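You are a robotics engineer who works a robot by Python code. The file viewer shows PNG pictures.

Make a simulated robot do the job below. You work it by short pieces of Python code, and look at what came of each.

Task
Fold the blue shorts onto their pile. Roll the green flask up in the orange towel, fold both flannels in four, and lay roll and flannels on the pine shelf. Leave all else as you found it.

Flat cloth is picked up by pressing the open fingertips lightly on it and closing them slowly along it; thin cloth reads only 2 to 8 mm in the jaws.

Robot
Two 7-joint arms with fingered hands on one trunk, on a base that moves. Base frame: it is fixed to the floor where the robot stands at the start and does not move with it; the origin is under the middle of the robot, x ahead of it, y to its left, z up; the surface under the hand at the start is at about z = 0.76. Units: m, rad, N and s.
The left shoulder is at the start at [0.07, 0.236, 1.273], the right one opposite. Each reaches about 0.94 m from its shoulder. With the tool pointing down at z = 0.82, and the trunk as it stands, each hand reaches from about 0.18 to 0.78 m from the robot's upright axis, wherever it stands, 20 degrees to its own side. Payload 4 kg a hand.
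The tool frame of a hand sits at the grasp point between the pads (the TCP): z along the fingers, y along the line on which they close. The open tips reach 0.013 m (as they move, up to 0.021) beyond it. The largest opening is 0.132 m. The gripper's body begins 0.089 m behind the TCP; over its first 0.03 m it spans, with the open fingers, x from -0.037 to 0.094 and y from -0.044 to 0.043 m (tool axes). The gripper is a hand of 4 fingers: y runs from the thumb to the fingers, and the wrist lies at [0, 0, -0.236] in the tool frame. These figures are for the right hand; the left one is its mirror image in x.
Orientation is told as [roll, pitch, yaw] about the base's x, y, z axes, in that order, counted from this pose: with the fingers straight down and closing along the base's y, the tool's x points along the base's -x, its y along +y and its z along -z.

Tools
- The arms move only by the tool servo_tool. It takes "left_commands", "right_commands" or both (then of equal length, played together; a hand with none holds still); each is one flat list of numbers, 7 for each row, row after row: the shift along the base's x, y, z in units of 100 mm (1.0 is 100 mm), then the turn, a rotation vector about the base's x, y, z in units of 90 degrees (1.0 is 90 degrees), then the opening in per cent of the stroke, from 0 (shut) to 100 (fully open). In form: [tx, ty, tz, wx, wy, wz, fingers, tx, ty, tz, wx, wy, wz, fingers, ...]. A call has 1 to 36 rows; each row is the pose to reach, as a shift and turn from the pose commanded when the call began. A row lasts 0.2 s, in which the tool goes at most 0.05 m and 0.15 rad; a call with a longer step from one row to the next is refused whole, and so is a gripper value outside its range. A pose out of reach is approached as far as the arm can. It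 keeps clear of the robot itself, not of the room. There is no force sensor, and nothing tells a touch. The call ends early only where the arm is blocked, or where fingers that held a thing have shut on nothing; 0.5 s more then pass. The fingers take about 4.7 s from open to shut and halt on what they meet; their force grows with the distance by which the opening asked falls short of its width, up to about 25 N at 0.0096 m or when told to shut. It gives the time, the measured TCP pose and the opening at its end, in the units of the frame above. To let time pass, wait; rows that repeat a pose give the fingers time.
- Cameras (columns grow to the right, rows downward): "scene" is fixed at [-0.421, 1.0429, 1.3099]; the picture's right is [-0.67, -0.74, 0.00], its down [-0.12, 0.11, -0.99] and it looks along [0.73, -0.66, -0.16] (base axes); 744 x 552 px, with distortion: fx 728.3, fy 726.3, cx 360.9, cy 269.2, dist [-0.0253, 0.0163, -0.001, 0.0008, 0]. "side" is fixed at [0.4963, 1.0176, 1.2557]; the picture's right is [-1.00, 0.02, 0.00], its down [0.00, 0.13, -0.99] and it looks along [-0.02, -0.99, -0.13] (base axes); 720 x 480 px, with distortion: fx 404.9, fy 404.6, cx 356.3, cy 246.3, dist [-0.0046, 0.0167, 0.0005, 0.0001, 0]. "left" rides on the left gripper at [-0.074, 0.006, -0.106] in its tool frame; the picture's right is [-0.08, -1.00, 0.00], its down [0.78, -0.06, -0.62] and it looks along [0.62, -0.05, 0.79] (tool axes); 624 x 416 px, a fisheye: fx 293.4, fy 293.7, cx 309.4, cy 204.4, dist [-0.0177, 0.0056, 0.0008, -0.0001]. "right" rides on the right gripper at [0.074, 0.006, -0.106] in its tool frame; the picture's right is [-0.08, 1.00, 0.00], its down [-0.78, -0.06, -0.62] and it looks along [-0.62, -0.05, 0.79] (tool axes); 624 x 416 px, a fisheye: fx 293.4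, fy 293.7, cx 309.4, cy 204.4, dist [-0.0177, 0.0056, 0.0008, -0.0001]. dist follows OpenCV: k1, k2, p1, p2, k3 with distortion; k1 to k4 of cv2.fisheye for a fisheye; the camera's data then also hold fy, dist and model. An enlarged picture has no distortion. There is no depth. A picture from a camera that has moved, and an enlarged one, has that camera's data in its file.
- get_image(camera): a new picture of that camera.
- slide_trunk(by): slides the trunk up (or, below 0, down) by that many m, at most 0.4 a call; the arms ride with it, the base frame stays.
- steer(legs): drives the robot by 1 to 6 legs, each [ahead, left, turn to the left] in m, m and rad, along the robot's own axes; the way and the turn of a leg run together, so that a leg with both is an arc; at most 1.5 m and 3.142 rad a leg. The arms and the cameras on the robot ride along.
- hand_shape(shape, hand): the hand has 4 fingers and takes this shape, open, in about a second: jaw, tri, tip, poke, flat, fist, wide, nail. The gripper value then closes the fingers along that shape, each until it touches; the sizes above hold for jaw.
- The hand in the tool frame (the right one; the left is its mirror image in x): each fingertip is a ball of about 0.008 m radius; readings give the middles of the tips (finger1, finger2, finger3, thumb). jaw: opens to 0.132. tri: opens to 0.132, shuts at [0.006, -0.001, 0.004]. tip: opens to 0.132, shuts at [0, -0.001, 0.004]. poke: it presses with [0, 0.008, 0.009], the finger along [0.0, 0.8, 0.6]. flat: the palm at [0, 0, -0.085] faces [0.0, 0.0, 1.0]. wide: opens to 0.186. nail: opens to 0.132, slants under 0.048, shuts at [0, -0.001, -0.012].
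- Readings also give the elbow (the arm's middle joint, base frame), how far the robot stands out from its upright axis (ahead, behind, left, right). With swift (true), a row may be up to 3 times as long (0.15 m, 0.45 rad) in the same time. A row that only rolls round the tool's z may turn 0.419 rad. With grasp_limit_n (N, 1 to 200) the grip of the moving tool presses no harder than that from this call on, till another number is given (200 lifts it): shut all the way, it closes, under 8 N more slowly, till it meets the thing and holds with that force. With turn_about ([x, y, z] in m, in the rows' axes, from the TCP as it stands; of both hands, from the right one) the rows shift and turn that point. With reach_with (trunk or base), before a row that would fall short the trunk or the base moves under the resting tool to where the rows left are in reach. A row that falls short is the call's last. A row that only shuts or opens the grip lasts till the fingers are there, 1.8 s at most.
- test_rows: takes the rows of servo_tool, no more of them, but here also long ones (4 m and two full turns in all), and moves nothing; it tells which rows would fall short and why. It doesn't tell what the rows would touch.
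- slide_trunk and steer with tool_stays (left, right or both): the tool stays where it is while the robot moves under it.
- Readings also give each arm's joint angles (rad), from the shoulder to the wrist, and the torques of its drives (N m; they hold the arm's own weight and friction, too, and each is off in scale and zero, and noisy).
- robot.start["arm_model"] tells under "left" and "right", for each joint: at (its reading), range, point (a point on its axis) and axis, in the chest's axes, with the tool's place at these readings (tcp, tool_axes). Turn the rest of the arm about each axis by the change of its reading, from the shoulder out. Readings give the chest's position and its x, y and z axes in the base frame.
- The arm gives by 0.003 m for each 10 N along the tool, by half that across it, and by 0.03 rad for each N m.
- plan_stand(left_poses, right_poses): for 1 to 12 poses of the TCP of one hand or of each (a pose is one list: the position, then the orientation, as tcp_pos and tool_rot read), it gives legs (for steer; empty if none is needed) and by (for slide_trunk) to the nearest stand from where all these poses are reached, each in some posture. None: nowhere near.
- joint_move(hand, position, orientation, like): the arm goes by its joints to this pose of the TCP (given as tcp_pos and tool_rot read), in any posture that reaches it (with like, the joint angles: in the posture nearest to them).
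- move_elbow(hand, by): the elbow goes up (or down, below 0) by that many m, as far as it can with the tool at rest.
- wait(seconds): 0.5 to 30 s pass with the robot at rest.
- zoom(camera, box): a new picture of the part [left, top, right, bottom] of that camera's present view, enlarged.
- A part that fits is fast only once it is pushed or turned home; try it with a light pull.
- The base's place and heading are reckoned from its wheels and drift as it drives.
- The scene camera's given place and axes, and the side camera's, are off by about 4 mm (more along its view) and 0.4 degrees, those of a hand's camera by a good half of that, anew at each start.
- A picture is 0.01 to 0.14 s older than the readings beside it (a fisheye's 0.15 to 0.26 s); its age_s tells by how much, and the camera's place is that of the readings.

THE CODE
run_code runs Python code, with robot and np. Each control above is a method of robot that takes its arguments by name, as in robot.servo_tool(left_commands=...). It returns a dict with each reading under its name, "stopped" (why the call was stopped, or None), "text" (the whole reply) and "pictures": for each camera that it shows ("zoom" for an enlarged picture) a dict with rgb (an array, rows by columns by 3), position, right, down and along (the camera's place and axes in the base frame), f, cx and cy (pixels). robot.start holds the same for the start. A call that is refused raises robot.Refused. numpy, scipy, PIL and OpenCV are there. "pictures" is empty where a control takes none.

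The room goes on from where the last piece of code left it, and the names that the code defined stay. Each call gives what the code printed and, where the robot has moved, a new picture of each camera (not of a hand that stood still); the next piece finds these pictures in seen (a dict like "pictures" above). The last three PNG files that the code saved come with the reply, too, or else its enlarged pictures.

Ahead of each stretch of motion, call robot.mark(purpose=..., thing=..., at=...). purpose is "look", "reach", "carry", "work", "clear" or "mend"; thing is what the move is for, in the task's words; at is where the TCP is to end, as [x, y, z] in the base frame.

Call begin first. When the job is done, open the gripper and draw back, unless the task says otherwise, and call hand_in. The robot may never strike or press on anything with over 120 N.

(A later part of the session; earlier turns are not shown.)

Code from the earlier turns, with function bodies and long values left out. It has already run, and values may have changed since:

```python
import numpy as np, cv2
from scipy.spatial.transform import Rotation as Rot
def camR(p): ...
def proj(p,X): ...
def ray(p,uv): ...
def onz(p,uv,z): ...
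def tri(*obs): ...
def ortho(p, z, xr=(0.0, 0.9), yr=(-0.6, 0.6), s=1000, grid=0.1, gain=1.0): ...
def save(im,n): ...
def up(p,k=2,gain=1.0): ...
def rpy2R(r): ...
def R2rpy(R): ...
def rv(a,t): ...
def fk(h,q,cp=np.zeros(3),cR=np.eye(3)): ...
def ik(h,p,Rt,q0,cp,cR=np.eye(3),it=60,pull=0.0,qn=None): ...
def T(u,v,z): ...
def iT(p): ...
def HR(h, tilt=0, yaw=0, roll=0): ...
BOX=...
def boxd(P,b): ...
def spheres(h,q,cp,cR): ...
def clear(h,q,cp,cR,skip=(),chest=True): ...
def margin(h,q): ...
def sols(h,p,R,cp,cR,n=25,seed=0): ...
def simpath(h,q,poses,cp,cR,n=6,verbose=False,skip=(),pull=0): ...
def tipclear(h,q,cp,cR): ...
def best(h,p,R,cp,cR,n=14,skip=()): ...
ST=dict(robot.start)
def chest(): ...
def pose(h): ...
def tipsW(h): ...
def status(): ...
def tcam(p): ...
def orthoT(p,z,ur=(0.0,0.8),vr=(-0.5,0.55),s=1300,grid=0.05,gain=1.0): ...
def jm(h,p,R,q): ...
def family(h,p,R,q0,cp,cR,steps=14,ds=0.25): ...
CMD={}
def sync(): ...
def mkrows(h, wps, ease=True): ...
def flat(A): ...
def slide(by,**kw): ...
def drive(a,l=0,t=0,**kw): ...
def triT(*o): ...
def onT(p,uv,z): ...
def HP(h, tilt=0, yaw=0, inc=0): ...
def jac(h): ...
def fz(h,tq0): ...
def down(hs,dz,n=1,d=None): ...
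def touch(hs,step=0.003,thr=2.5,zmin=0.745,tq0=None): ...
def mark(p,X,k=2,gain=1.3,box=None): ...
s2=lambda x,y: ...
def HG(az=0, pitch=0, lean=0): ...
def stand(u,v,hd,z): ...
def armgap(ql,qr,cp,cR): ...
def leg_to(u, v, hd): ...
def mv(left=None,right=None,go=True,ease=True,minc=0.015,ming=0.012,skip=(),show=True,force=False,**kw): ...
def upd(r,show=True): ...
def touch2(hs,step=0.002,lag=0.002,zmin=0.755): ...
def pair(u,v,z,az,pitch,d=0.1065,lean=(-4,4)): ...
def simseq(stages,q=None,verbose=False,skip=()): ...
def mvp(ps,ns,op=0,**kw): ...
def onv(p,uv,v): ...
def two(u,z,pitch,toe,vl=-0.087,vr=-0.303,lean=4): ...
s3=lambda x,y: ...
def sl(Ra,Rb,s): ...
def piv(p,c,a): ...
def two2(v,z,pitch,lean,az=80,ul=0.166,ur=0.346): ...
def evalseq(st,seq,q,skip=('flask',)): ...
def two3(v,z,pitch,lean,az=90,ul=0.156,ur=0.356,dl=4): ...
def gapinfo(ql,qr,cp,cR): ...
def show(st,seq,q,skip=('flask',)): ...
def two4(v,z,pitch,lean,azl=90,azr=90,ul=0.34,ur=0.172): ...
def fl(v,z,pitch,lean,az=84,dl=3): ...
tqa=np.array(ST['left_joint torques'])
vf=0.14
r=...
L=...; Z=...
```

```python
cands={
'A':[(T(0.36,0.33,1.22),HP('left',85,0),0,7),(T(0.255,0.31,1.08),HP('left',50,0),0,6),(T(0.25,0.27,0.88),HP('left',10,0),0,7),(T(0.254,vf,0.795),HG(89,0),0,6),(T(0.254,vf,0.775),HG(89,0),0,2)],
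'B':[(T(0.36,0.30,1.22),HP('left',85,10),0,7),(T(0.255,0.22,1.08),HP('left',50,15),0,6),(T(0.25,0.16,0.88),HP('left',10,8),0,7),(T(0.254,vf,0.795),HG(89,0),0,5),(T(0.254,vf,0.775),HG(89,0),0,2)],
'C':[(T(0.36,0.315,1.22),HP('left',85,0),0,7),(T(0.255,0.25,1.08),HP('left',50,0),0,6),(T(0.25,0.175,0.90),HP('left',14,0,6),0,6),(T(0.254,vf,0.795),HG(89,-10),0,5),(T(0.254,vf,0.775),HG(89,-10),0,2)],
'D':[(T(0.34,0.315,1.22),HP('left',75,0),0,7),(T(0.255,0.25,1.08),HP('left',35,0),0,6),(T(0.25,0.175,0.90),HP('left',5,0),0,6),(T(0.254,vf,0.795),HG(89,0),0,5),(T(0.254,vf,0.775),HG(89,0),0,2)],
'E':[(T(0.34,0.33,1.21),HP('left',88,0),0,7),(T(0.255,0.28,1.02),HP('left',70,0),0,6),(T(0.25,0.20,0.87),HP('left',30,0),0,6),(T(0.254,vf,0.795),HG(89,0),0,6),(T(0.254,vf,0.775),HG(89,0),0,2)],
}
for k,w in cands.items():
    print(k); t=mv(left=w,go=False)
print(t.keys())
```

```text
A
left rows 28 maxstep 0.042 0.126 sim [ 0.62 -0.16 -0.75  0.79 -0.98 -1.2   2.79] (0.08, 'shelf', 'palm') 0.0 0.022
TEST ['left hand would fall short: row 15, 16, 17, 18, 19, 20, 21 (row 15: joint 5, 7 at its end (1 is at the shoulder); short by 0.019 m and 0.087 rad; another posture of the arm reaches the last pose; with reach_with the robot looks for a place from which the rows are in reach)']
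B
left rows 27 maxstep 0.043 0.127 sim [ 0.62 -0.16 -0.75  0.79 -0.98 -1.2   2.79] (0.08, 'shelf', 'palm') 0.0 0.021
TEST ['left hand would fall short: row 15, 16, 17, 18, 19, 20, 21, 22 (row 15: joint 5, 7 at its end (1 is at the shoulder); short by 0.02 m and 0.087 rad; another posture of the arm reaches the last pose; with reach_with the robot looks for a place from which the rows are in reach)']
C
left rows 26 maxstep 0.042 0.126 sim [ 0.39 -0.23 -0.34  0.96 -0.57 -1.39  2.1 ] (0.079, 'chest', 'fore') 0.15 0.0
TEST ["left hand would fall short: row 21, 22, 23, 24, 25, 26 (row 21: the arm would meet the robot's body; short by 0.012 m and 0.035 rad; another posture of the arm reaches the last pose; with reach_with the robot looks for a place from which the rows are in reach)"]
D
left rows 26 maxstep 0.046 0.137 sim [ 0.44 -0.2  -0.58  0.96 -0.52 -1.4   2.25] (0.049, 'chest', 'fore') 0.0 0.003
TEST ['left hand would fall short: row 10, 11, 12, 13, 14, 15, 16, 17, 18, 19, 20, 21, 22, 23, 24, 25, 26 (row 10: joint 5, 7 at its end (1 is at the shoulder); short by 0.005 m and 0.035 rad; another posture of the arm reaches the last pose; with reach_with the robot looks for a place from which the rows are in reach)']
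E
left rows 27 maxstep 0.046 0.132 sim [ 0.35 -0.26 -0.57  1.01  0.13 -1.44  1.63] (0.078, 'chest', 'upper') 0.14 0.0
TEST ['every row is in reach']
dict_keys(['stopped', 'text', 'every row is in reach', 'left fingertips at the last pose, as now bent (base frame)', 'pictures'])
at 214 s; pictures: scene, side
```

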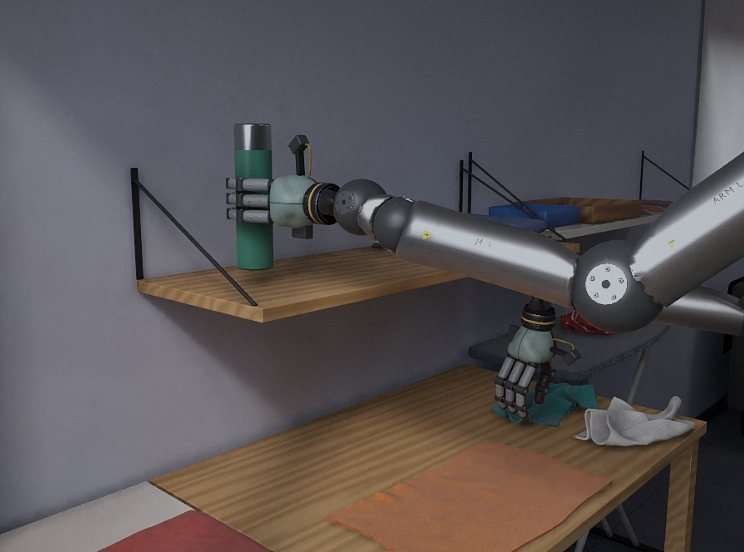

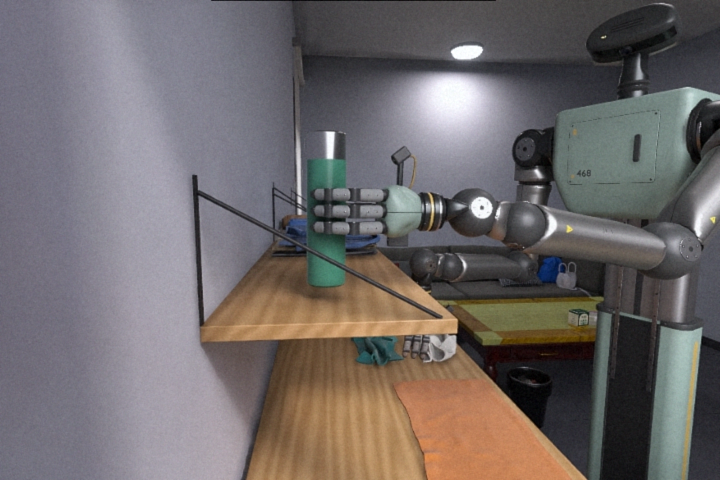

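```python
w=[(T(0.34,0.33,1.21),HP('left',88,0),0,7),(T(0.255,0.28,1.03),HP('left',70,0),0,6),(T(0.25,0.20,0.885),HP('left',30,0),0,6),(T(0.254,vf,0.80),HG(89,0),0,6)]
A=mkrows('left',w); p0,R0=CMD['left']; mn=9
for x in A:
    R=Rot.from_rotvec(x[3:6]).as_matrix()@R0; c=p0+x[:3]
    P_=iT(np.array([c+R@np.array([s,0,-0.009]) for s in np.linspace(-0.115,0.115,9)]))
    mn=min(mn,boxd(P_,BOX['table']).min()-0.028)
print('flask-table',mn)
r=mv(left=w)
if r:
    L=robot.get_image(camera='left')['pictures']['left']
    Z=robot.zoom(camera='scene',box=[320,380,640,552])['pictures']['zoom']
    save(up(Z,2,1.5),'z1'); save(up(L,2,1.1),'l')
    Z2=robot.zoom(camera='side',box=[370,330,600,480])['pictures']['zoom']; save(up(Z2,2,1.2),'z2')
```

```text
flask-table 0.026000000000000047
left rows 25 maxstep 0.046 0.132 sim [ 0.34 -0.25 -0.59  1.11  0.12 -1.52  1.64] (0.078, 'shelf', 'palm') 0.16 0.0
t 221.7 base [-0.2318, -0.0191, 0.505] chest(T) [-0.228 -0.001  1.39 ]
left T [0.2533 0.1401 0.799 ] open 0.0475 q [ 0.49 -0.19 -0.56  0.97 -0.85 -1.43  2.56] (0.085, 'chest', 'upper') tq [26.11, -10.09, 0.69, 6.14, 0.01, -0.03, -0.04]
right T [ 0.3198 -0.0813  0.8399] open 0.0586 q [-0.03  0.06  0.06  1.78  0.08 -1.66 -1.18] (0.062, 'shelf', 'wrist') tq [7.85, 2.01, 0.88, 6.0, 0.12, 0.08, -0.03]
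at 222 s; pictures: scene, left, side, z1.png, l.png, z2.png
```

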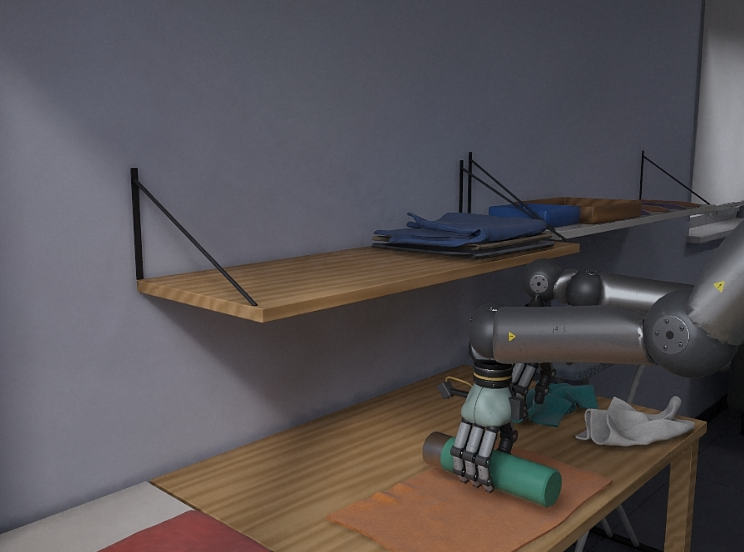

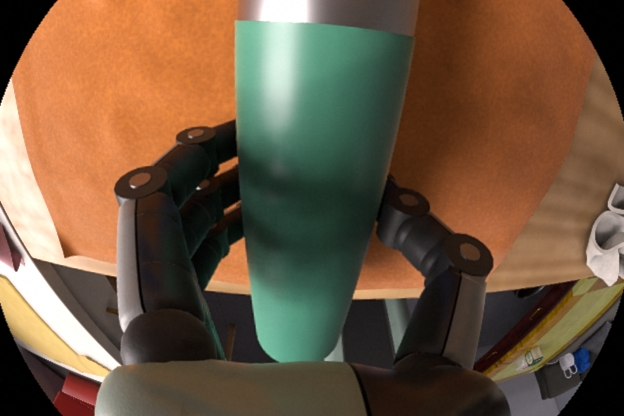

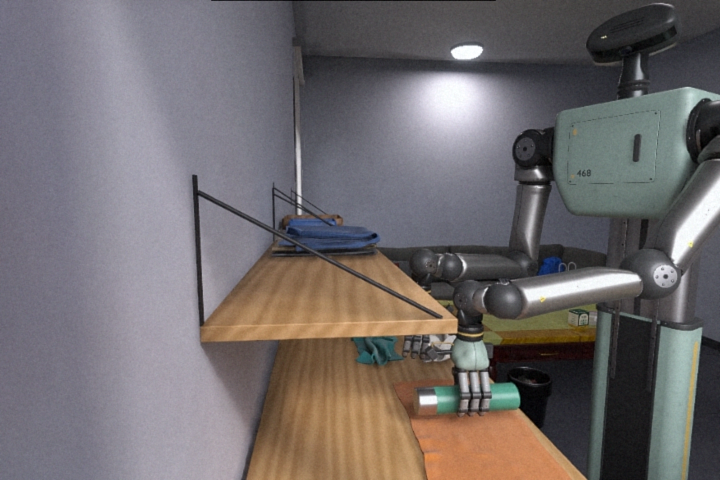

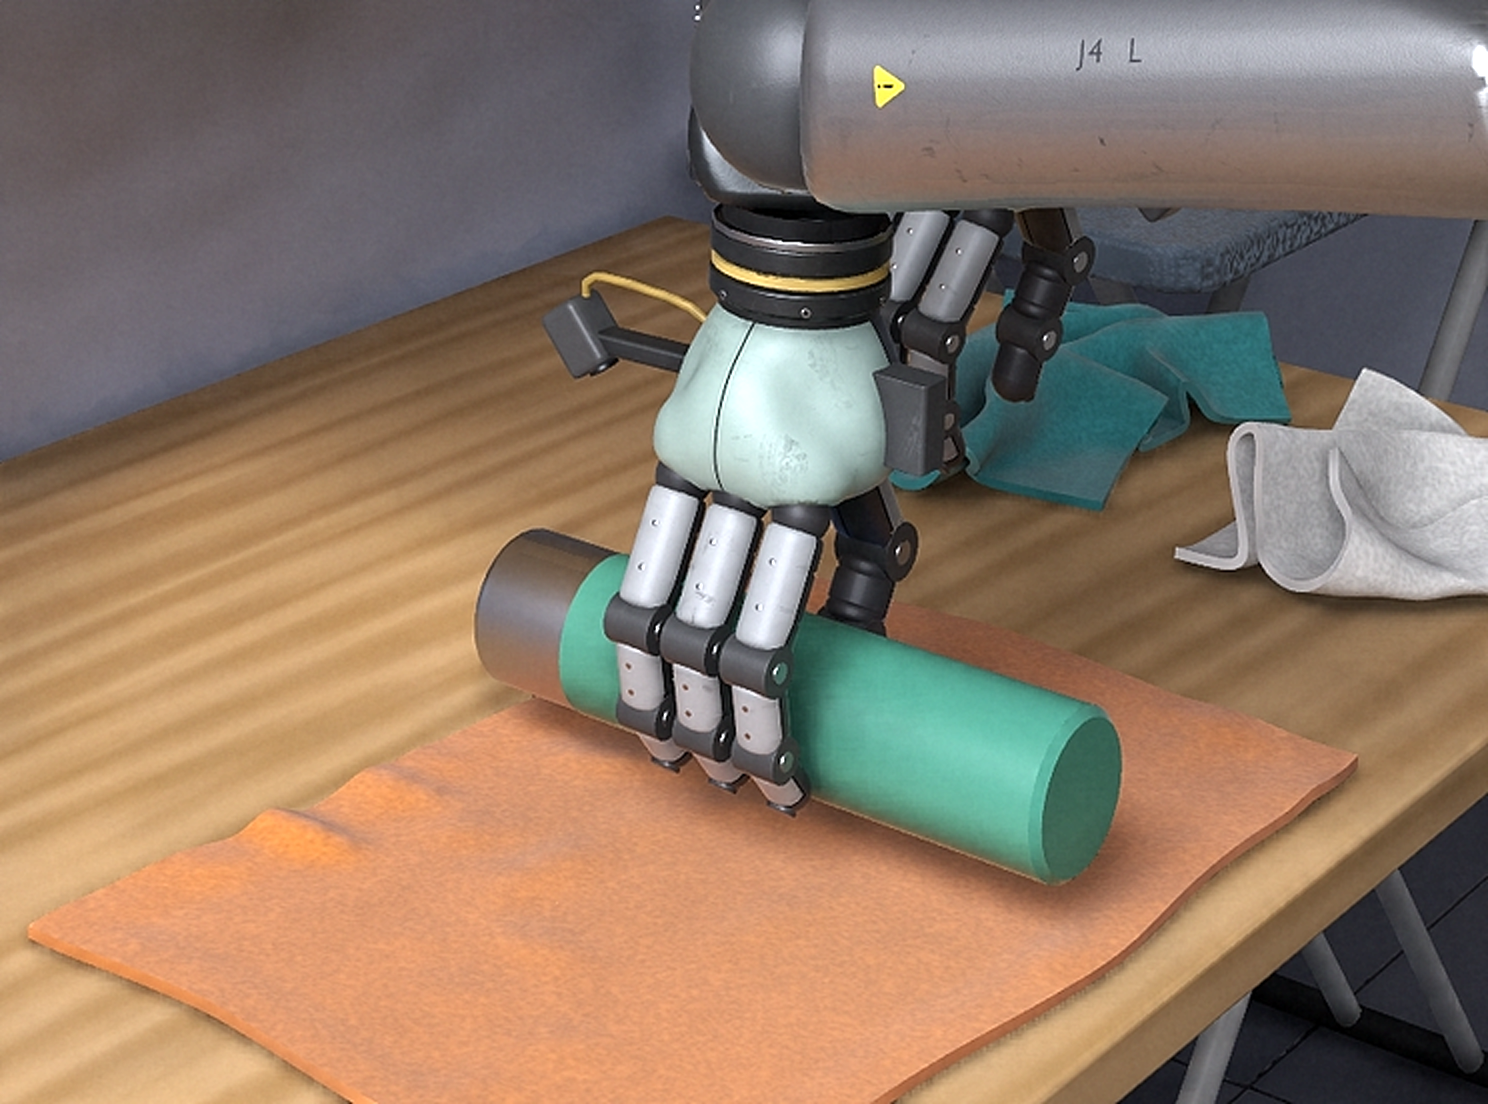

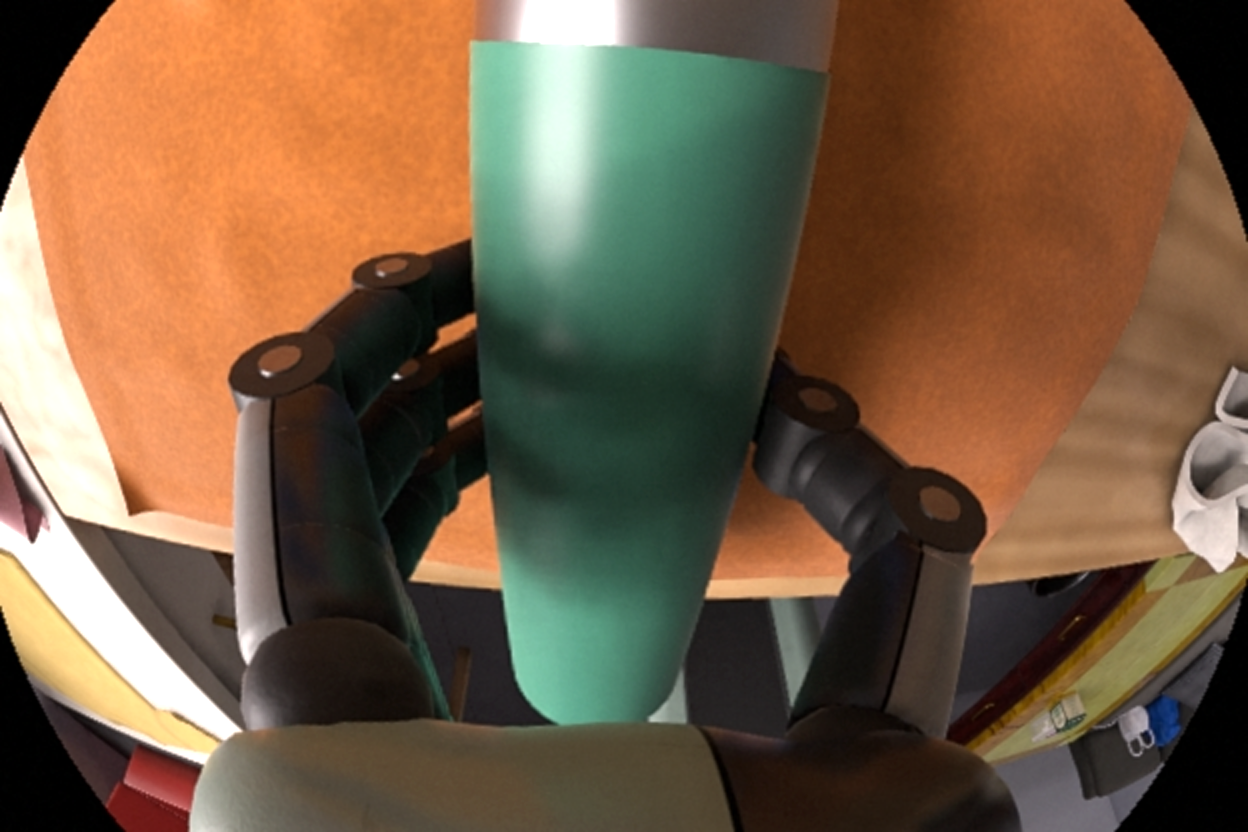

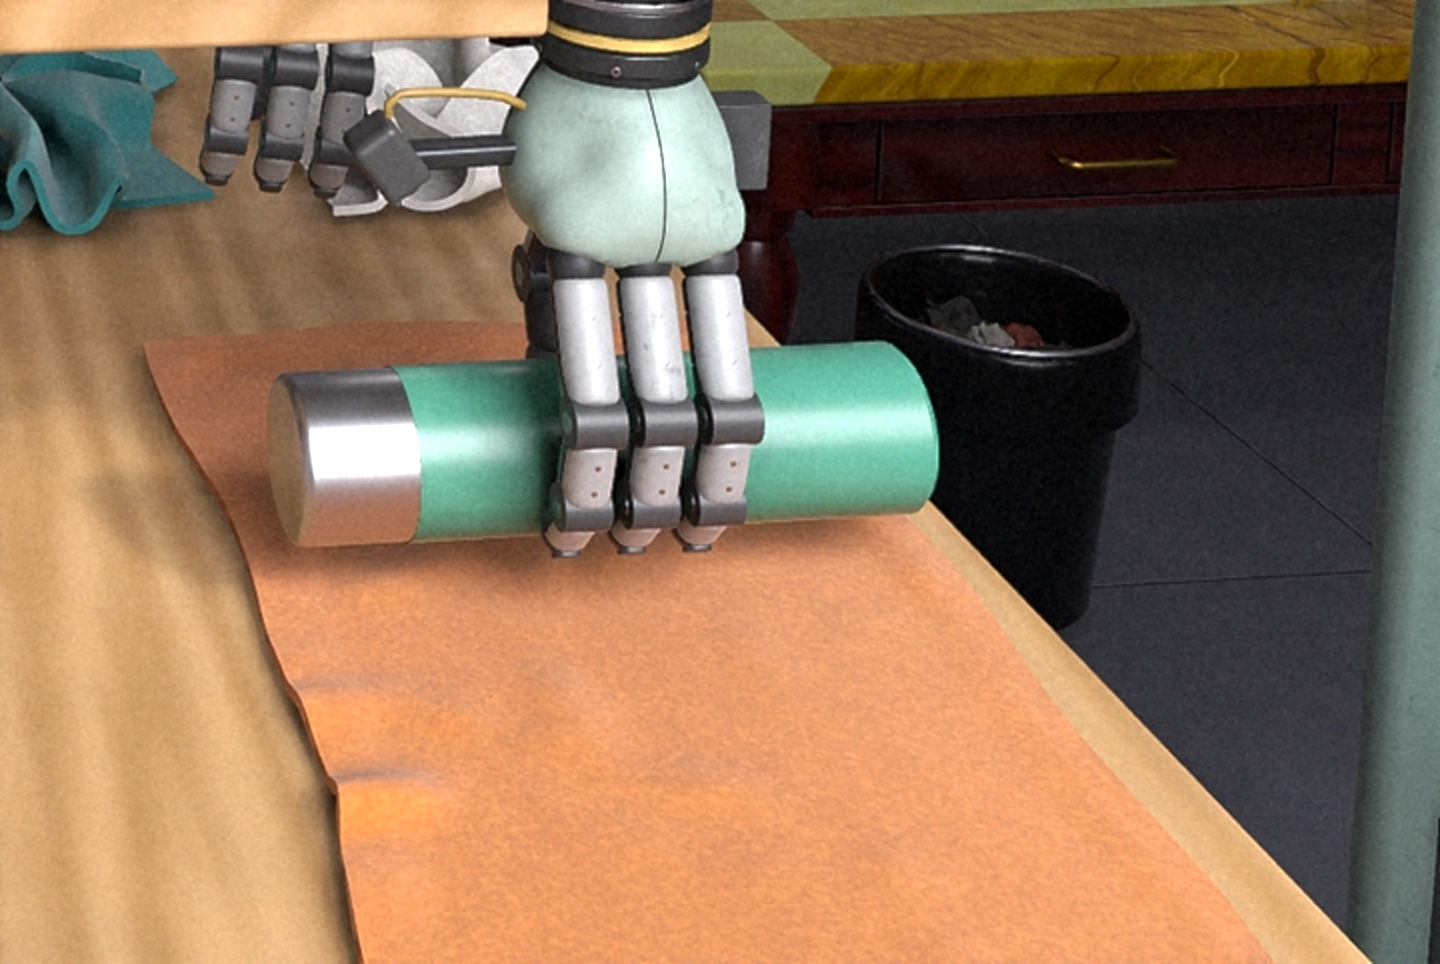

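```python
def h2(p): return ((p[0]-0.5)/2,(p[1]-0.5)/2)
print('bottom',triT((Z,h2((1081,795))),(Z2,h2((908,428)))))
print('cap',triT((Z,h2((517,607))),(Z2,h2((290,459)))))
print('towel far-right',triT((Z2,h2((146,342))),(Z,h2((780,578)))) )
for zz in [0.76,0.768]:
    print(zz,'far edge',onT(Z2,[h2((146,342)),h2((245,560)),h2((262,615)),h2((337,790))],zz),'near',onT(Z2,[h2((925,520)),h2((965,575)),h2((1100,770)),h2((1260,950))],zz))
    print(zz,'scene far',onT(Z,[h2((30,932)),h2((450,737)),h2((520,700))],zz),'near',onT(Z,[h2((1357,760)),h2((1130,950)),h2((950,1060))],zz))
print('hand',iT(tipsW('left')).round(4)); print(triT((Z,h2((727,772))),(Z2,h2((630,538)))))
```

```text
bottom (array([0.1412, 0.1573, 0.8159]), [0.0055, 0.0055])
cap (array([0.3648, 0.1563, 0.8142]), [0.0041, 0.0041])
towel far-right (array([ 0.3778, -0.0367,  0.7636]), [0.003, 0.003])
0.76 far edge [[ 0.3774 -0.0371  0.76  ]
 [ 0.3744  0.1345  0.76  ]
 [ 0.3766  0.1693  0.76  ]
 [ 0.376   0.2651  0.76  ]] near [[0.1183 0.1329 0.76  ]
 [0.1224 0.1696 0.76  ]
 [0.1367 0.2792 0.76  ]
 [0.1373 0.3601 0.76  ]]
0.76 scene far [[0.4027 0.3628 0.76  ]
 [0.3926 0.1572 0.76  ]
 [0.393  0.1145 0.76  ]] near [[ 0.1405 -0.0528  0.76  ]
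 [ 0.1351  0.1285  0.76  ]
 [ 0.1432  0.2263  0.76  ]]
0.768 far edge [[ 0.3806 -0.0208  0.768 ]
 [ 0.3777  0.148   0.768 ]
 [ 0.3798  0.1823  0.768 ]
 [ 0.3793  0.2765  0.768 ]] near [[0.1257 0.1465 0.768 ]
 [0.1297 0.1826 0.768 ]
 [0.1438 0.2904 0.768 ]
 [0.1444 0.37   0.768 ]]
0.768 scene far [[0.3919 0.3732 0.768 ]
 [0.382  0.1705 0.768 ]
 [0.3825 0.1284 0.768 ]] near [[ 0.1336 -0.0364  0.768 ]
 [ 0.1282  0.1422  0.768 ]
 [ 0.1362  0.2387  0.768 ]]
hand [[0.276  0.172  0.7944]
 [0.2545 0.1722 0.7939]
 [0.2308 0.172  0.7942]
 [0.2531 0.1082 0.7958]]
(array([0.254 , 0.1865, 0.797 ]), [0.0052, 0.0052])
at 222 s; pictures: none, as the robot has not moved
```

```python
tqa=np.array(ST['left_joint torques'])
r=mv(left=[(T(0.2575,vf,0.7745),HG(89,0),0,4)],show=False)
print(iT(ST['left_tcp_pos']),fz('left',tqa))
robot.mark(purpose='clear',thing='green flask',at=[float(x) for x in T(0.24,vf,0.85)])
r=mv(left=[(None,None,36,1),(None,None,46,3),(None,None,58,3)])
L=robot.get_image(camera='left')['pictures']['left']; save(up(L,2,1.1),'l')
```

```text
left rows 4 maxstep 0.009 0.000 sim [ 0.53 -0.18 -0.63  0.85 -0.77 -1.32  2.52] (0.085, 'chest', 'upper') 0.22 0.0
[0.2566 0.14   0.7747] -0.7351552326544896
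left rows 7 maxstep 0.000 0.000 sim [ 0.53 -0.18 -0.63  0.85 -0.76 -1.32  2.51] (0.086, 'chest', 'upper') 0.22 0.0
t 225.9 base [-0.2318, -0.0191, 0.505] chest(T) [-0.228 -0.001  1.39 ]
left T [0.2577 0.1404 0.7742] open 0.0791 q [ 0.53 -0.18 -0.64  0.86 -0.75 -1.32  2.51] (0.086, 'chest', 'upper') tq [24.23, -7.93, 0.64, 5.06, 0.09, 0.01, 0.01]
right T [ 0.3199 -0.0813  0.8397] open 0.0586 q [-0.03  0.06  0.06  1.78  0.08 -1.66 -1.18] (0.062, 'shelf', 'wrist') tq [7.8, 1.89, 0.87, 5.82, 0.1, 0.09, -0.03]
at 226 s; pictures: scene, left, side, l.png
```

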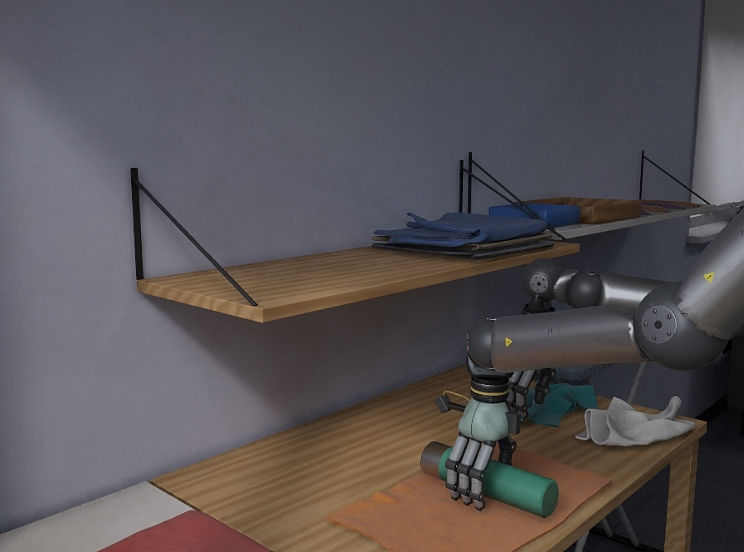

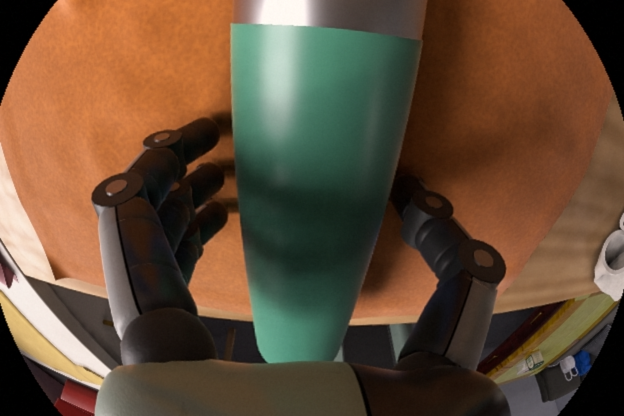

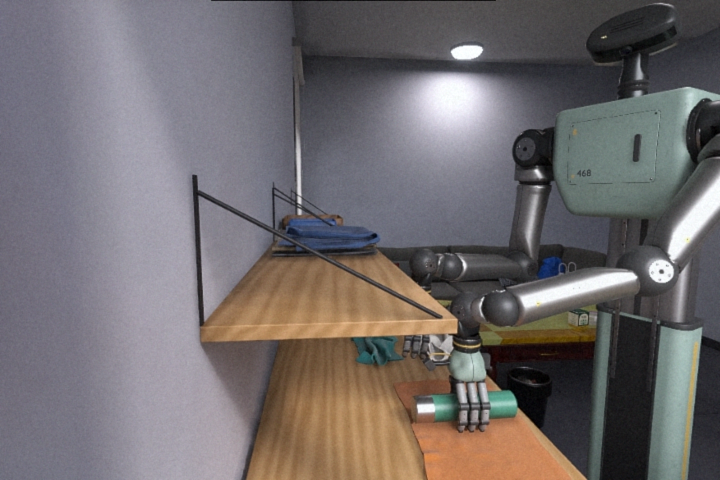

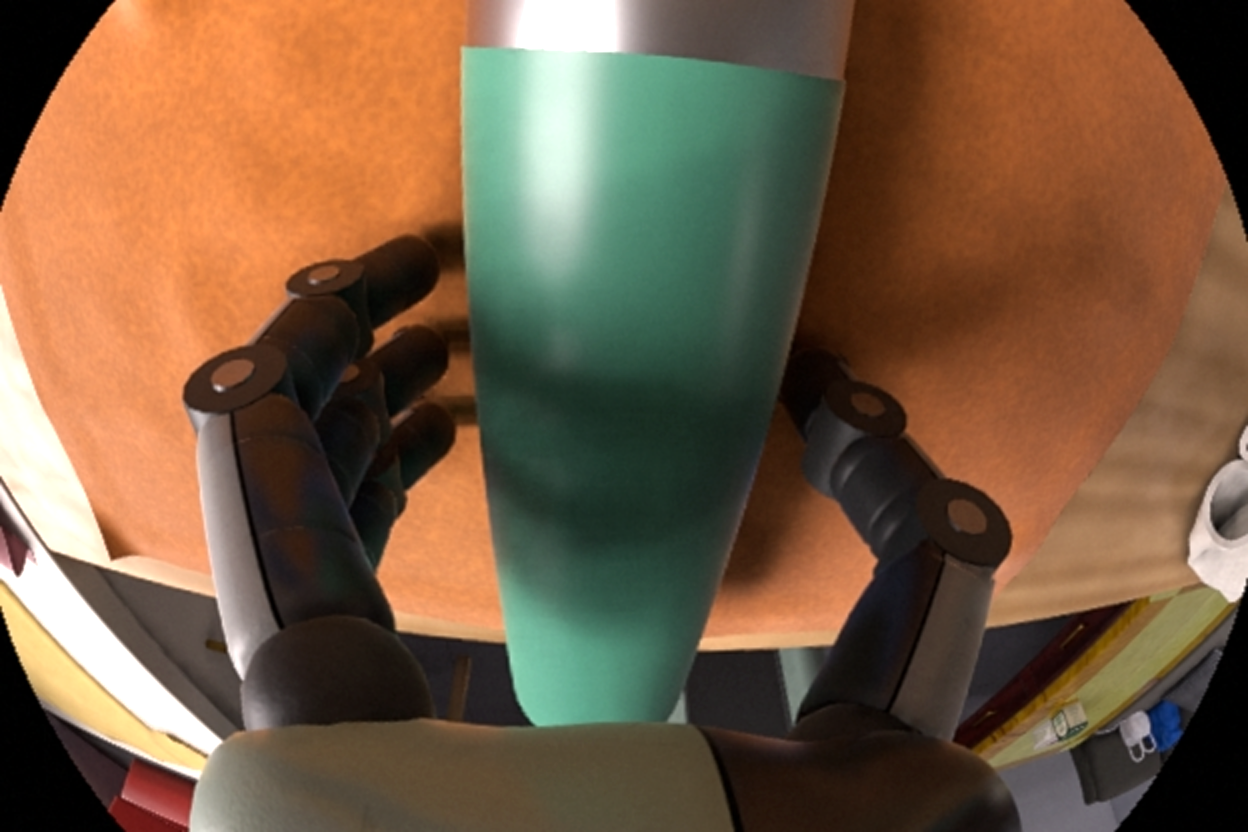

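```python
def fl(v,z,pitch,lean,az=84,dl=3,azl=None,ul=0.158,ur=0.353,dvl=0): return {'left':(T(ul,v+dvl,z),HG(azl or az,pitch,lean-dl)),'right':(T(ur,v,z),HG(az,pitch,lean+dl))}
for azl in [84,70]:
    ps=[{'left':(T(0.25,0.135,0.845),HG(88,0)),'right':CMD['right']},fl(0.0,0.82,2,0,azl=azl),fl(-0.017,0.772,2,0,azl=azl),fl(0.02,0.81,0,-8,azl=azl),fl(0.06,0.85,0,-14,azl=azl),fl(0.11,0.865,-5,-14,azl=azl),fl(0.17,0.82,-15,-10,azl=azl)]
    t=mvp(ps,[4,6,3,3,3,3,4],op=45,go=False)
print(robot.plan_stand(left_poses=[[float(x) for x in np.r_[p['left'][0],R2rpy(p['left'][1])]] for p in ps[1:]],right_poses=[[float(x) for x in np.r_[p['right'][0],R2rpy(p['right'][1])]] for p in ps[1:]])['text'])
```

```text
left rows 26 maxstep 0.038 0.063 sim [ 0.08 -0.07 -0.17  1.55 -1.36 -1.3   2.62] (0.078, 'chest', 'upper') 0.1 0.0
right rows 26 maxstep 0.025 0.063 sim [ 0.64 -0.15 -0.59  0.77  0.23 -1.57 -0.75] (-0.006, 'shelf', 'wrist') 0.25 0.0
armgap -0.018
TEST ["left hand would fall short: row 4, 5, 6, 7, 8, 9, 10, 11, 12, 13, 14, 15, 16, 17, 18, 19, 20, 21, 22 (row 4: the arm would meet the robot's body; short by 0.012 m and 0.0 rad; another posture of the arm reaches the last pose; with reach_with the robot looks for a place from which the rows are in reach)", 'right hand would fall short: row 21 (row 21: the arm would meet the other arm; short by 0.017 m and 0.035 rad; another posture of the arm reaches the last pose; with reach_with the robot looks for a place from which the rows are in reach)']
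left rows 26 maxstep 0.038 0.076 sim [ 0.1  -0.31  0.14  1.46 -1.47 -1.55  2.19] (0.078, 'chest', 'upper') 0.0 0.0
right rows 26 maxstep 0.025 0.063 sim [ 0.64 -0.15 -0.59  0.77  0.23 -1.57 -0.75] (-0.006, 'shelf', 'wrist') 0.25 0.0
armgap -0.014
TEST ["left hand would fall short: row 4, 5, 6, 7, 8, 9, 10, 11, 12, 13, 14 (row 4: the arm would meet the robot's body; short by 0.012 m and 0.0 rad; another posture of the arm reaches the last pose; with reach_with the robot looks for a place from which the rows are in reach)"]
legs: []
by: -0.3
at 226 s; pictures: scene, side
```

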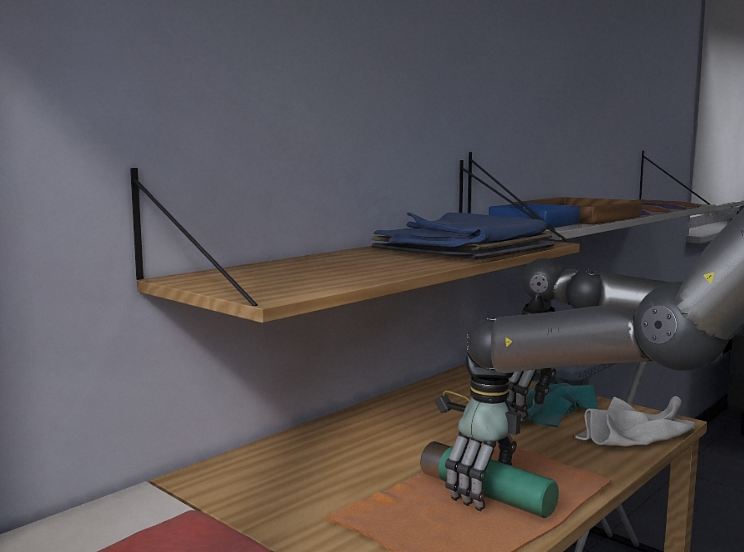

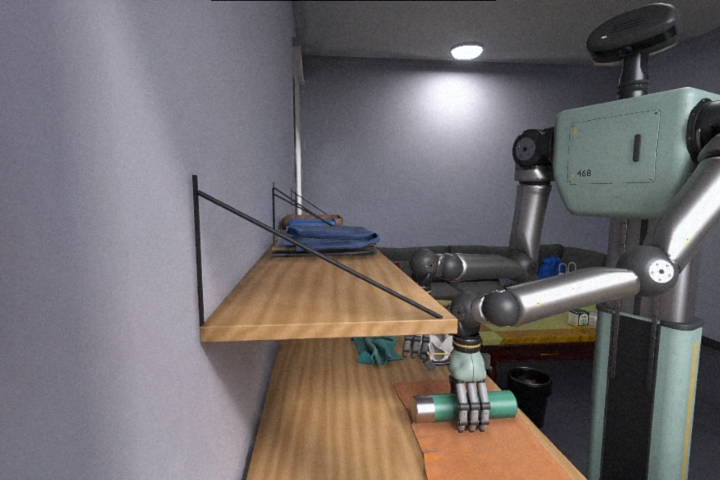

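```python
def evalseq2(st,seq,q,n=3):
    cp,cR=stand(*st); q=dict(q); env=(9,); ch={'left':9,'right':9}; mm={'left':9,'right':9}; em=0; g=9
    for k,p in enumerate(seq):
        for h in p:
            o=simpath(h,q[h],[p[h]],cp,cR,n=n); q[h]=o[0][-1]; em=max(em,o[3]); mm[h]=min(mm[h],o[2])
            env=min(env,clear(h,q[h],cp,cR,chest=False)); c=clear(h,q[h],cp,cR,skip=tuple(BOX)); ch[h]=min(ch[h],c[0])
        g=min(g,armgap(q['left'],q['right'],cp,cR))
    return env,ch,mm,round(float(em),3),g,{h:q[h].round(2) for h in q}
cp,cR=chest(); q0={h:np.array(ST[h+'_joint angles']) for h in ['left','right']}
q1=dict(q0); q1['left']=simpath('left',q0['left'],[(T(0.2575,0.14,0.84),HG(89,0))],cp,cR)[0][-1]; print(q1, clear('left',q1['left'],cp,cR,skip=tuple(BOX)))
azl=76
ps=[fl(-0.005,0.81,2,-6,azl=azl),fl(-0.017,0.772,2,0,azl=azl),fl(0.02,0.81,0,-8,azl=azl),fl(0.06,0.85,0,-14,azl=azl),fl(0.11,0.865,-3,-14,azl=azl),fl(0.165,0.82,-10,-10,azl=azl)]
import time; t0=time.time()
for st in [(-0.2,-0.08,27,1.39),(-0.2,-0.08,33,1.39),(-0.2,-0.12,27,1.39),(-0.2,-0.12,33,1.39),(-0.2,-0.05,33,1.39),(-0.2,-0.05,40,1.39),(-0.2,-0.12,40,1.39),(-0.2,-0.12,27,1.34),(-0.2,-0.16,33,1.34),(-0.23,-0.08,33,1.36)]:
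    print(st,evalseq2(st,ps,q1))
print(time.time()-t0)
```

```text
{'left': array([ 0.4583, -0.2428, -0.4218,  1.069 , -0.9381, -1.5886,  2.5539]), 'right': array([-0.03 ,  0.058,  0.065,  1.778,  0.079, -1.658, -1.182])} (0.08, 'chest', 'upper')
(-0.2, -0.08, 27, 1.39) ((0.021, 'shelf', 'wrist'), {'left': 0.1, 'right': 0.093}, {'left': 0.0, 'right': 0.17}, 0.0, 0.015, {'left': array([ 0.05, -0.25,  0.18,  1.57, -1.46, -1.55,  2.16]), 'right': array([ 0.66, -0.23, -0.55,  0.71,  0.24, -1.49, -0.68])})
(-0.2, -0.08, 33, 1.39) ((0.021, 'shelf', 'wrist'), {'left': 0.091, 'right': 0.096}, {'left': 0.0, 'right': 0.29}, 0.0, 0.012, {'left': array([ 0.12, -0.18, -0.03,  1.47, -1.46, -1.46,  2.28]), 'right': array([ 0.57, -0.11, -0.51,  0.91,  0.26, -1.58, -0.68])})
(-0.2, -0.12, 27, 1.39) ((0.021, 'shelf', 'wrist'), {'left': 0.099, 'right': 0.094}, {'left': 0.0, 'right': 0.02}, 0.001, 0.015, {'left': array([ 0.11, -0.3 ,  0.36,  1.54, -1.46, -1.61,  2.  ]), 'right': array([ 0.93, -0.38, -0.49,  0.18,  0.  , -1.26, -0.43])})
(-0.2, -0.12, 33, 1.39) ((0.021, 'shelf', 'wrist'), {'left': 0.097, 'right': 0.1}, {'left': 0.0, 'right': 0.18}, 0.0, 0.015, {'left': array([ 0.16, -0.23,  0.15,  1.44, -1.46, -1.53,  2.11]), 'right': array([ 0.7 , -0.22, -0.49,  0.65,  0.24, -1.47, -0.64])})
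(-0.2, -0.05, 33, 1.39) ((0.021, 'shelf', 'wrist'), {'left': 0.087, 'right': 0.1}, {'left': 0.0, 'right': 0.31}, 0.0, -0.0, {'left': array([ 0.16, -0.06, -0.27,  1.48, -1.47, -1.32,  2.52]), 'right': array([ 0.49, -0.04, -0.51,  1.06,  0.25, -1.62, -0.69])})
(-0.2, -0.05, 40, 1.39) ((0.021, 'shelf', 'wrist'), {'left': 0.077, 'right': 0.116}, {'left': 0.07, 'right': 0.28}, 0.0, -0.008, {'left': array([ 0.26, -0.06, -0.46,  1.39, -1.4 , -1.24,  2.52]), 'right': array([ 0.4 ,  0.06, -0.42,  1.21,  0.27, -1.68, -0.69])})
(-0.2, -0.12, 40, 1.39) ((0.021, 'shelf', 'wrist'), {'left': 0.087, 'right': 0.102}, {'left': 0.0, 'right': 0.31}, 0.0, 0.015, {'left': array([ 0.26, -0.12, -0.16,  1.31, -1.44, -1.36,  2.27]), 'right': array([ 0.58, -0.08, -0.44,  0.89,  0.27, -1.58, -0.65])})
(-0.2, -0.12, 27, 1.34) ((0.021, 'shelf', 'wrist'), {'left': 0.082, 'right': 0.097}, {'left': 0.0, 'right': 0.1}, 0.0, 0.015, {'left': array([-0.03, -0.4 ,  0.22,  1.82, -0.61, -1.74,  1.23]), 'right': array([ 0.76, -0.3 , -0.55,  0.66,  0.2 , -1.56, -0.62])})
(-0.2, -0.16, 33, 1.34) ((0.021, 'shelf', 'wrist'), {'left': 0.085, 'right': 0.101}, {'left': 0.0, 'right': 0.12}, 0.0, 0.015, {'left': array([ 0.09, -0.39,  0.25,  1.69, -0.69, -1.76,  1.23]), 'right': array([ 0.82, -0.28, -0.48,  0.56,  0.21, -1.52, -0.59])})
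(-0.23, -0.08, 33, 1.36) ((0.021, 'shelf', 'wrist'), {'left': 0.083, 'right': 0.103}, {'left': 0.04, 'right': 0.28}, 0.0, 0.005, {'left': array([ 0.17, -0.35,  0.13,  1.46, -1.42, -1.65,  2.11]), 'right': array([ 0.63, -0.1 , -0.47,  0.9 ,  0.23, -1.62, -0.7 ])})
0.5002322196960449
at 226 s; pictures: none, as the robot has not moved
```

```python
robot.mark(purpose='clear',thing='green flask',at=[float(x) for x in T(0.255,0.138,0.84)])
r=mv(left=[(T(0.2575,0.14,0.80),HG(89,-3),62,2),(T(0.255,0.14,0.842),HG(84,-10),55,3)])
if r:
    S1=(-0.205,-0.09,28,1.39); lg=leg_to(*S1[:3]); print(lg)
    cp,cR=stand(*S1)
    for h in ['left','right']:
        q=np.array(ST[h+'_joint angles']); print(h,iT(fk(h,q,cp,cR)[0]).round(3),clear(h,q,cp,cR))
    robot.mark(purpose='reach',thing='orange towel',at=[float(x) for x in T(0.158,-0.017,0.772)])
    drive(*lg)
```

```text
left rows 5 maxstep 0.017 0.067 sim [ 0.46 -0.29 -0.18  1.02 -1.12 -1.57  2.47] (0.078, 'chest', 'upper') 0.12 0.0
t 228.1 base [-0.2318, -0.0191, 0.505] chest(T) [-0.228 -0.001  1.39 ]
left T [0.2554 0.1402 0.8408] open 0.0697 q [ 0.55 -0.23 -0.3   0.93 -1.35 -1.42  2.77] (0.087, 'chest', 'upper') tq [26.36, -8.56, 0.05, 4.9, 0.08, 0.15, -0.04]
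right T [ 0.3199 -0.0811  0.8396] open 0.0586 q [-0.03  0.06  0.06  1.78  0.08 -1.66 -1.18] (0.062, 'shelf', 'wrist') tq [8.12, 2.28, 0.86, 5.79, 0.11, 0.01, -0.02]
(-0.018370365268358082, -0.09030999928937242, 0.06847090077646845)
left [0.268 0.083 0.843] (0.087, 'chest', 'upper')
right [ 0.348 -0.135  0.842] (0.034, 'shelf', 'wrist')
t 230.5 base [-0.1996, -0.1093, 0.571] chest(T) [-0.205 -0.089  1.39 ]
left T [0.2679 0.084  0.8417] open 0.0724 q [ 0.62 -0.19 -0.41  0.88 -1.41 -1.31  2.89] (0.088, 'shelf', 'wrist') tq [27.16, -6.75, 0.76, 5.03, -0.04, 0.28, -0.01]
right T [ 0.347  -0.1322  0.84  ] open 0.0586 q [-0.03  0.05  0.07  1.78  0.08 -1.66 -1.19] (0.035, 'shelf', 'wrist') tq [8.34, 2.11, 0.63, 5.9, 0.17, -0.05, -0.03]
at 230 s; pictures: scene, right, left, side
```

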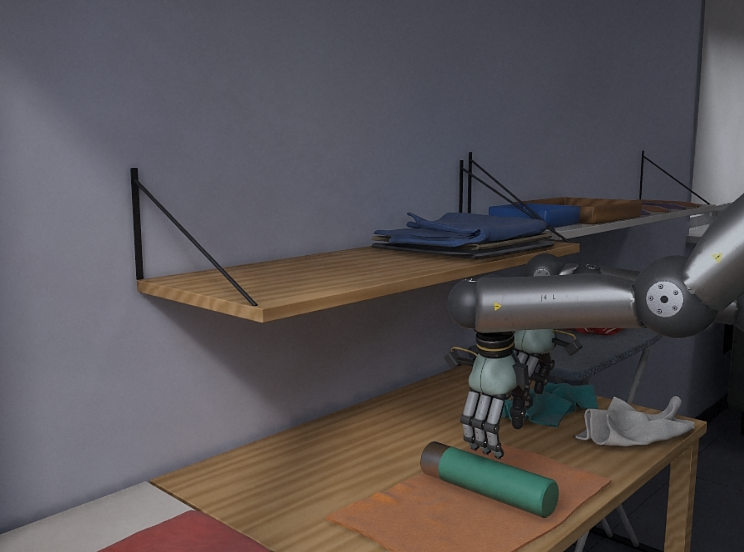

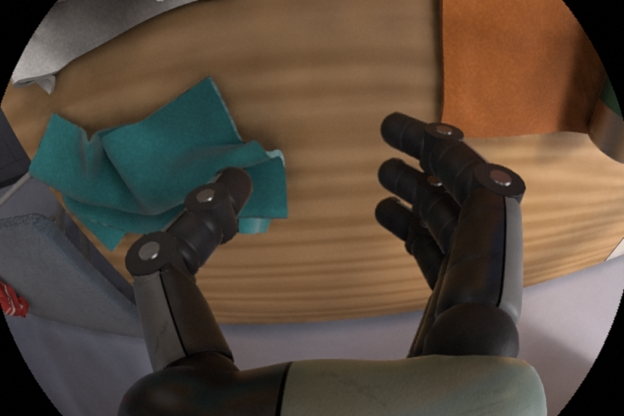

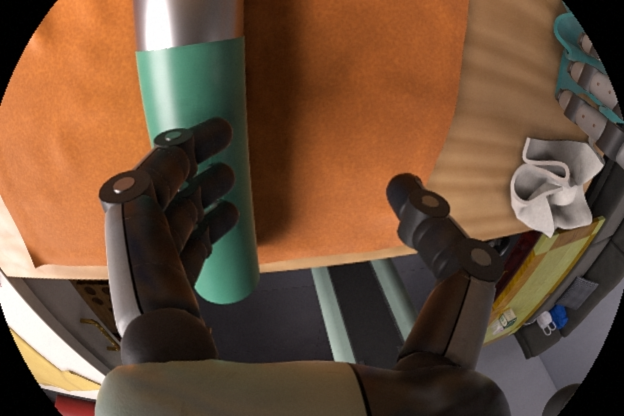

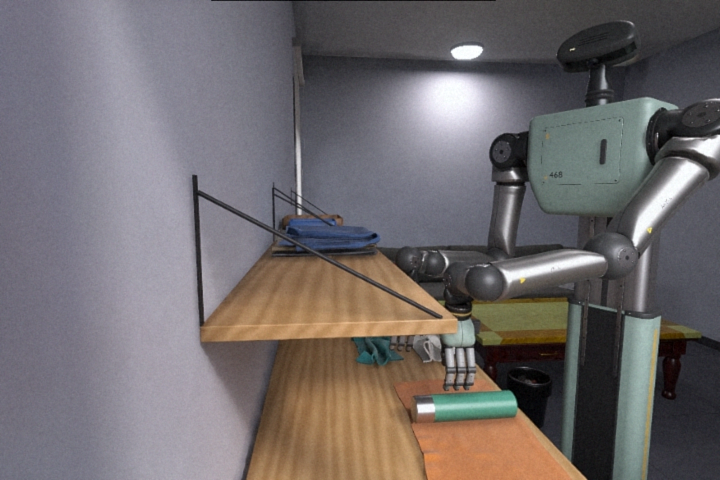

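```python
L=seen['left']; Rr=seen['right']
save(orthoT(L,0.755,(0.05,0.45),(-0.15,0.3),2000,0.05,1.1),'o1')
save(orthoT(Rr,0.758,(0.05,0.45),(-0.15,0.3),2000,0.05,1.1),'o2')
tc=tcam(L)
for row,a,b in [(60,138,245),(110,145,245)]:
    d1,d2=ray(tc,[(a,row),(b,row)]); a1,a2=np.arctan2(d1[1],-d1[2]),np.arctan2(d2[1],-d2[2]); half=(a1-a2)/2; D=0.028/np.sin(half); m=(a1+a2)/2
    print('flask v,z',tc['position'][1]+D*np.sin(m),tc['position'][2]-D*np.cos(m))
for azl in [76,84]:
    ps=[fl(-0.012,0.805,2,-6,azl=azl),fl(-0.017,0.772,2,0,azl=azl),fl(0.02,0.81,0,-9,azl=azl),fl(0.06,0.85,0,-14,azl=azl),fl(0.11,0.865,-3,-14,azl=azl),fl(0.165,0.82,-10,-10,azl=azl)]
    t=mvp(ps,[6,3,3,3,3,4],op=45,go=False)
```

```text
flask v,z 0.13839020699143353 0.7882872389800979
flask v,z 0.13960003550074304 0.7871279684135576
left rows 22 maxstep 0.036 0.078 sim [ 0.32  0.3  -0.57  1.54 -1.4  -0.93  2.83] (0.084, 'table', 'palm') 0.0 0.005
right rows 22 maxstep 0.030 0.069 sim [ 0.69 -0.24 -0.53  0.65  0.23 -1.47 -0.67] (0.022, 'shelf', 'wrist') 0.16 0.0
armgap 0.0
TEST ["left hand would fall short: row 20, 21, 22 (row 20: the arm would meet the robot's body; short by 0.024 m and 0.052 rad; another posture of the arm reaches the last pose; with reach_with the robot looks for a place from which the rows are in reach)"]
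left rows 22 maxstep 0.036 0.069 sim [ 0.23  0.22 -0.42  1.57 -1.41 -1.06  2.85] (0.084, 'table', 'palm') 0.0 0.004
right rows 22 maxstep 0.030 0.069 sim [ 0.69 -0.24 -0.53  0.65  0.23 -1.47 -0.67] (0.022, 'shelf', 'wrist') 0.16 0.0
armgap -0.0
TEST ["left hand would fall short: row 3, 4, 5, 6 (row 3: the arm would meet the robot's body; short by 0.014 m and 0.035 rad; another posture of the arm reaches the last pose; with reach_with the robot looks for a place from which the rows are in reach)"]
at 230 s; pictures: scene, side, o1.png, o2.png
```

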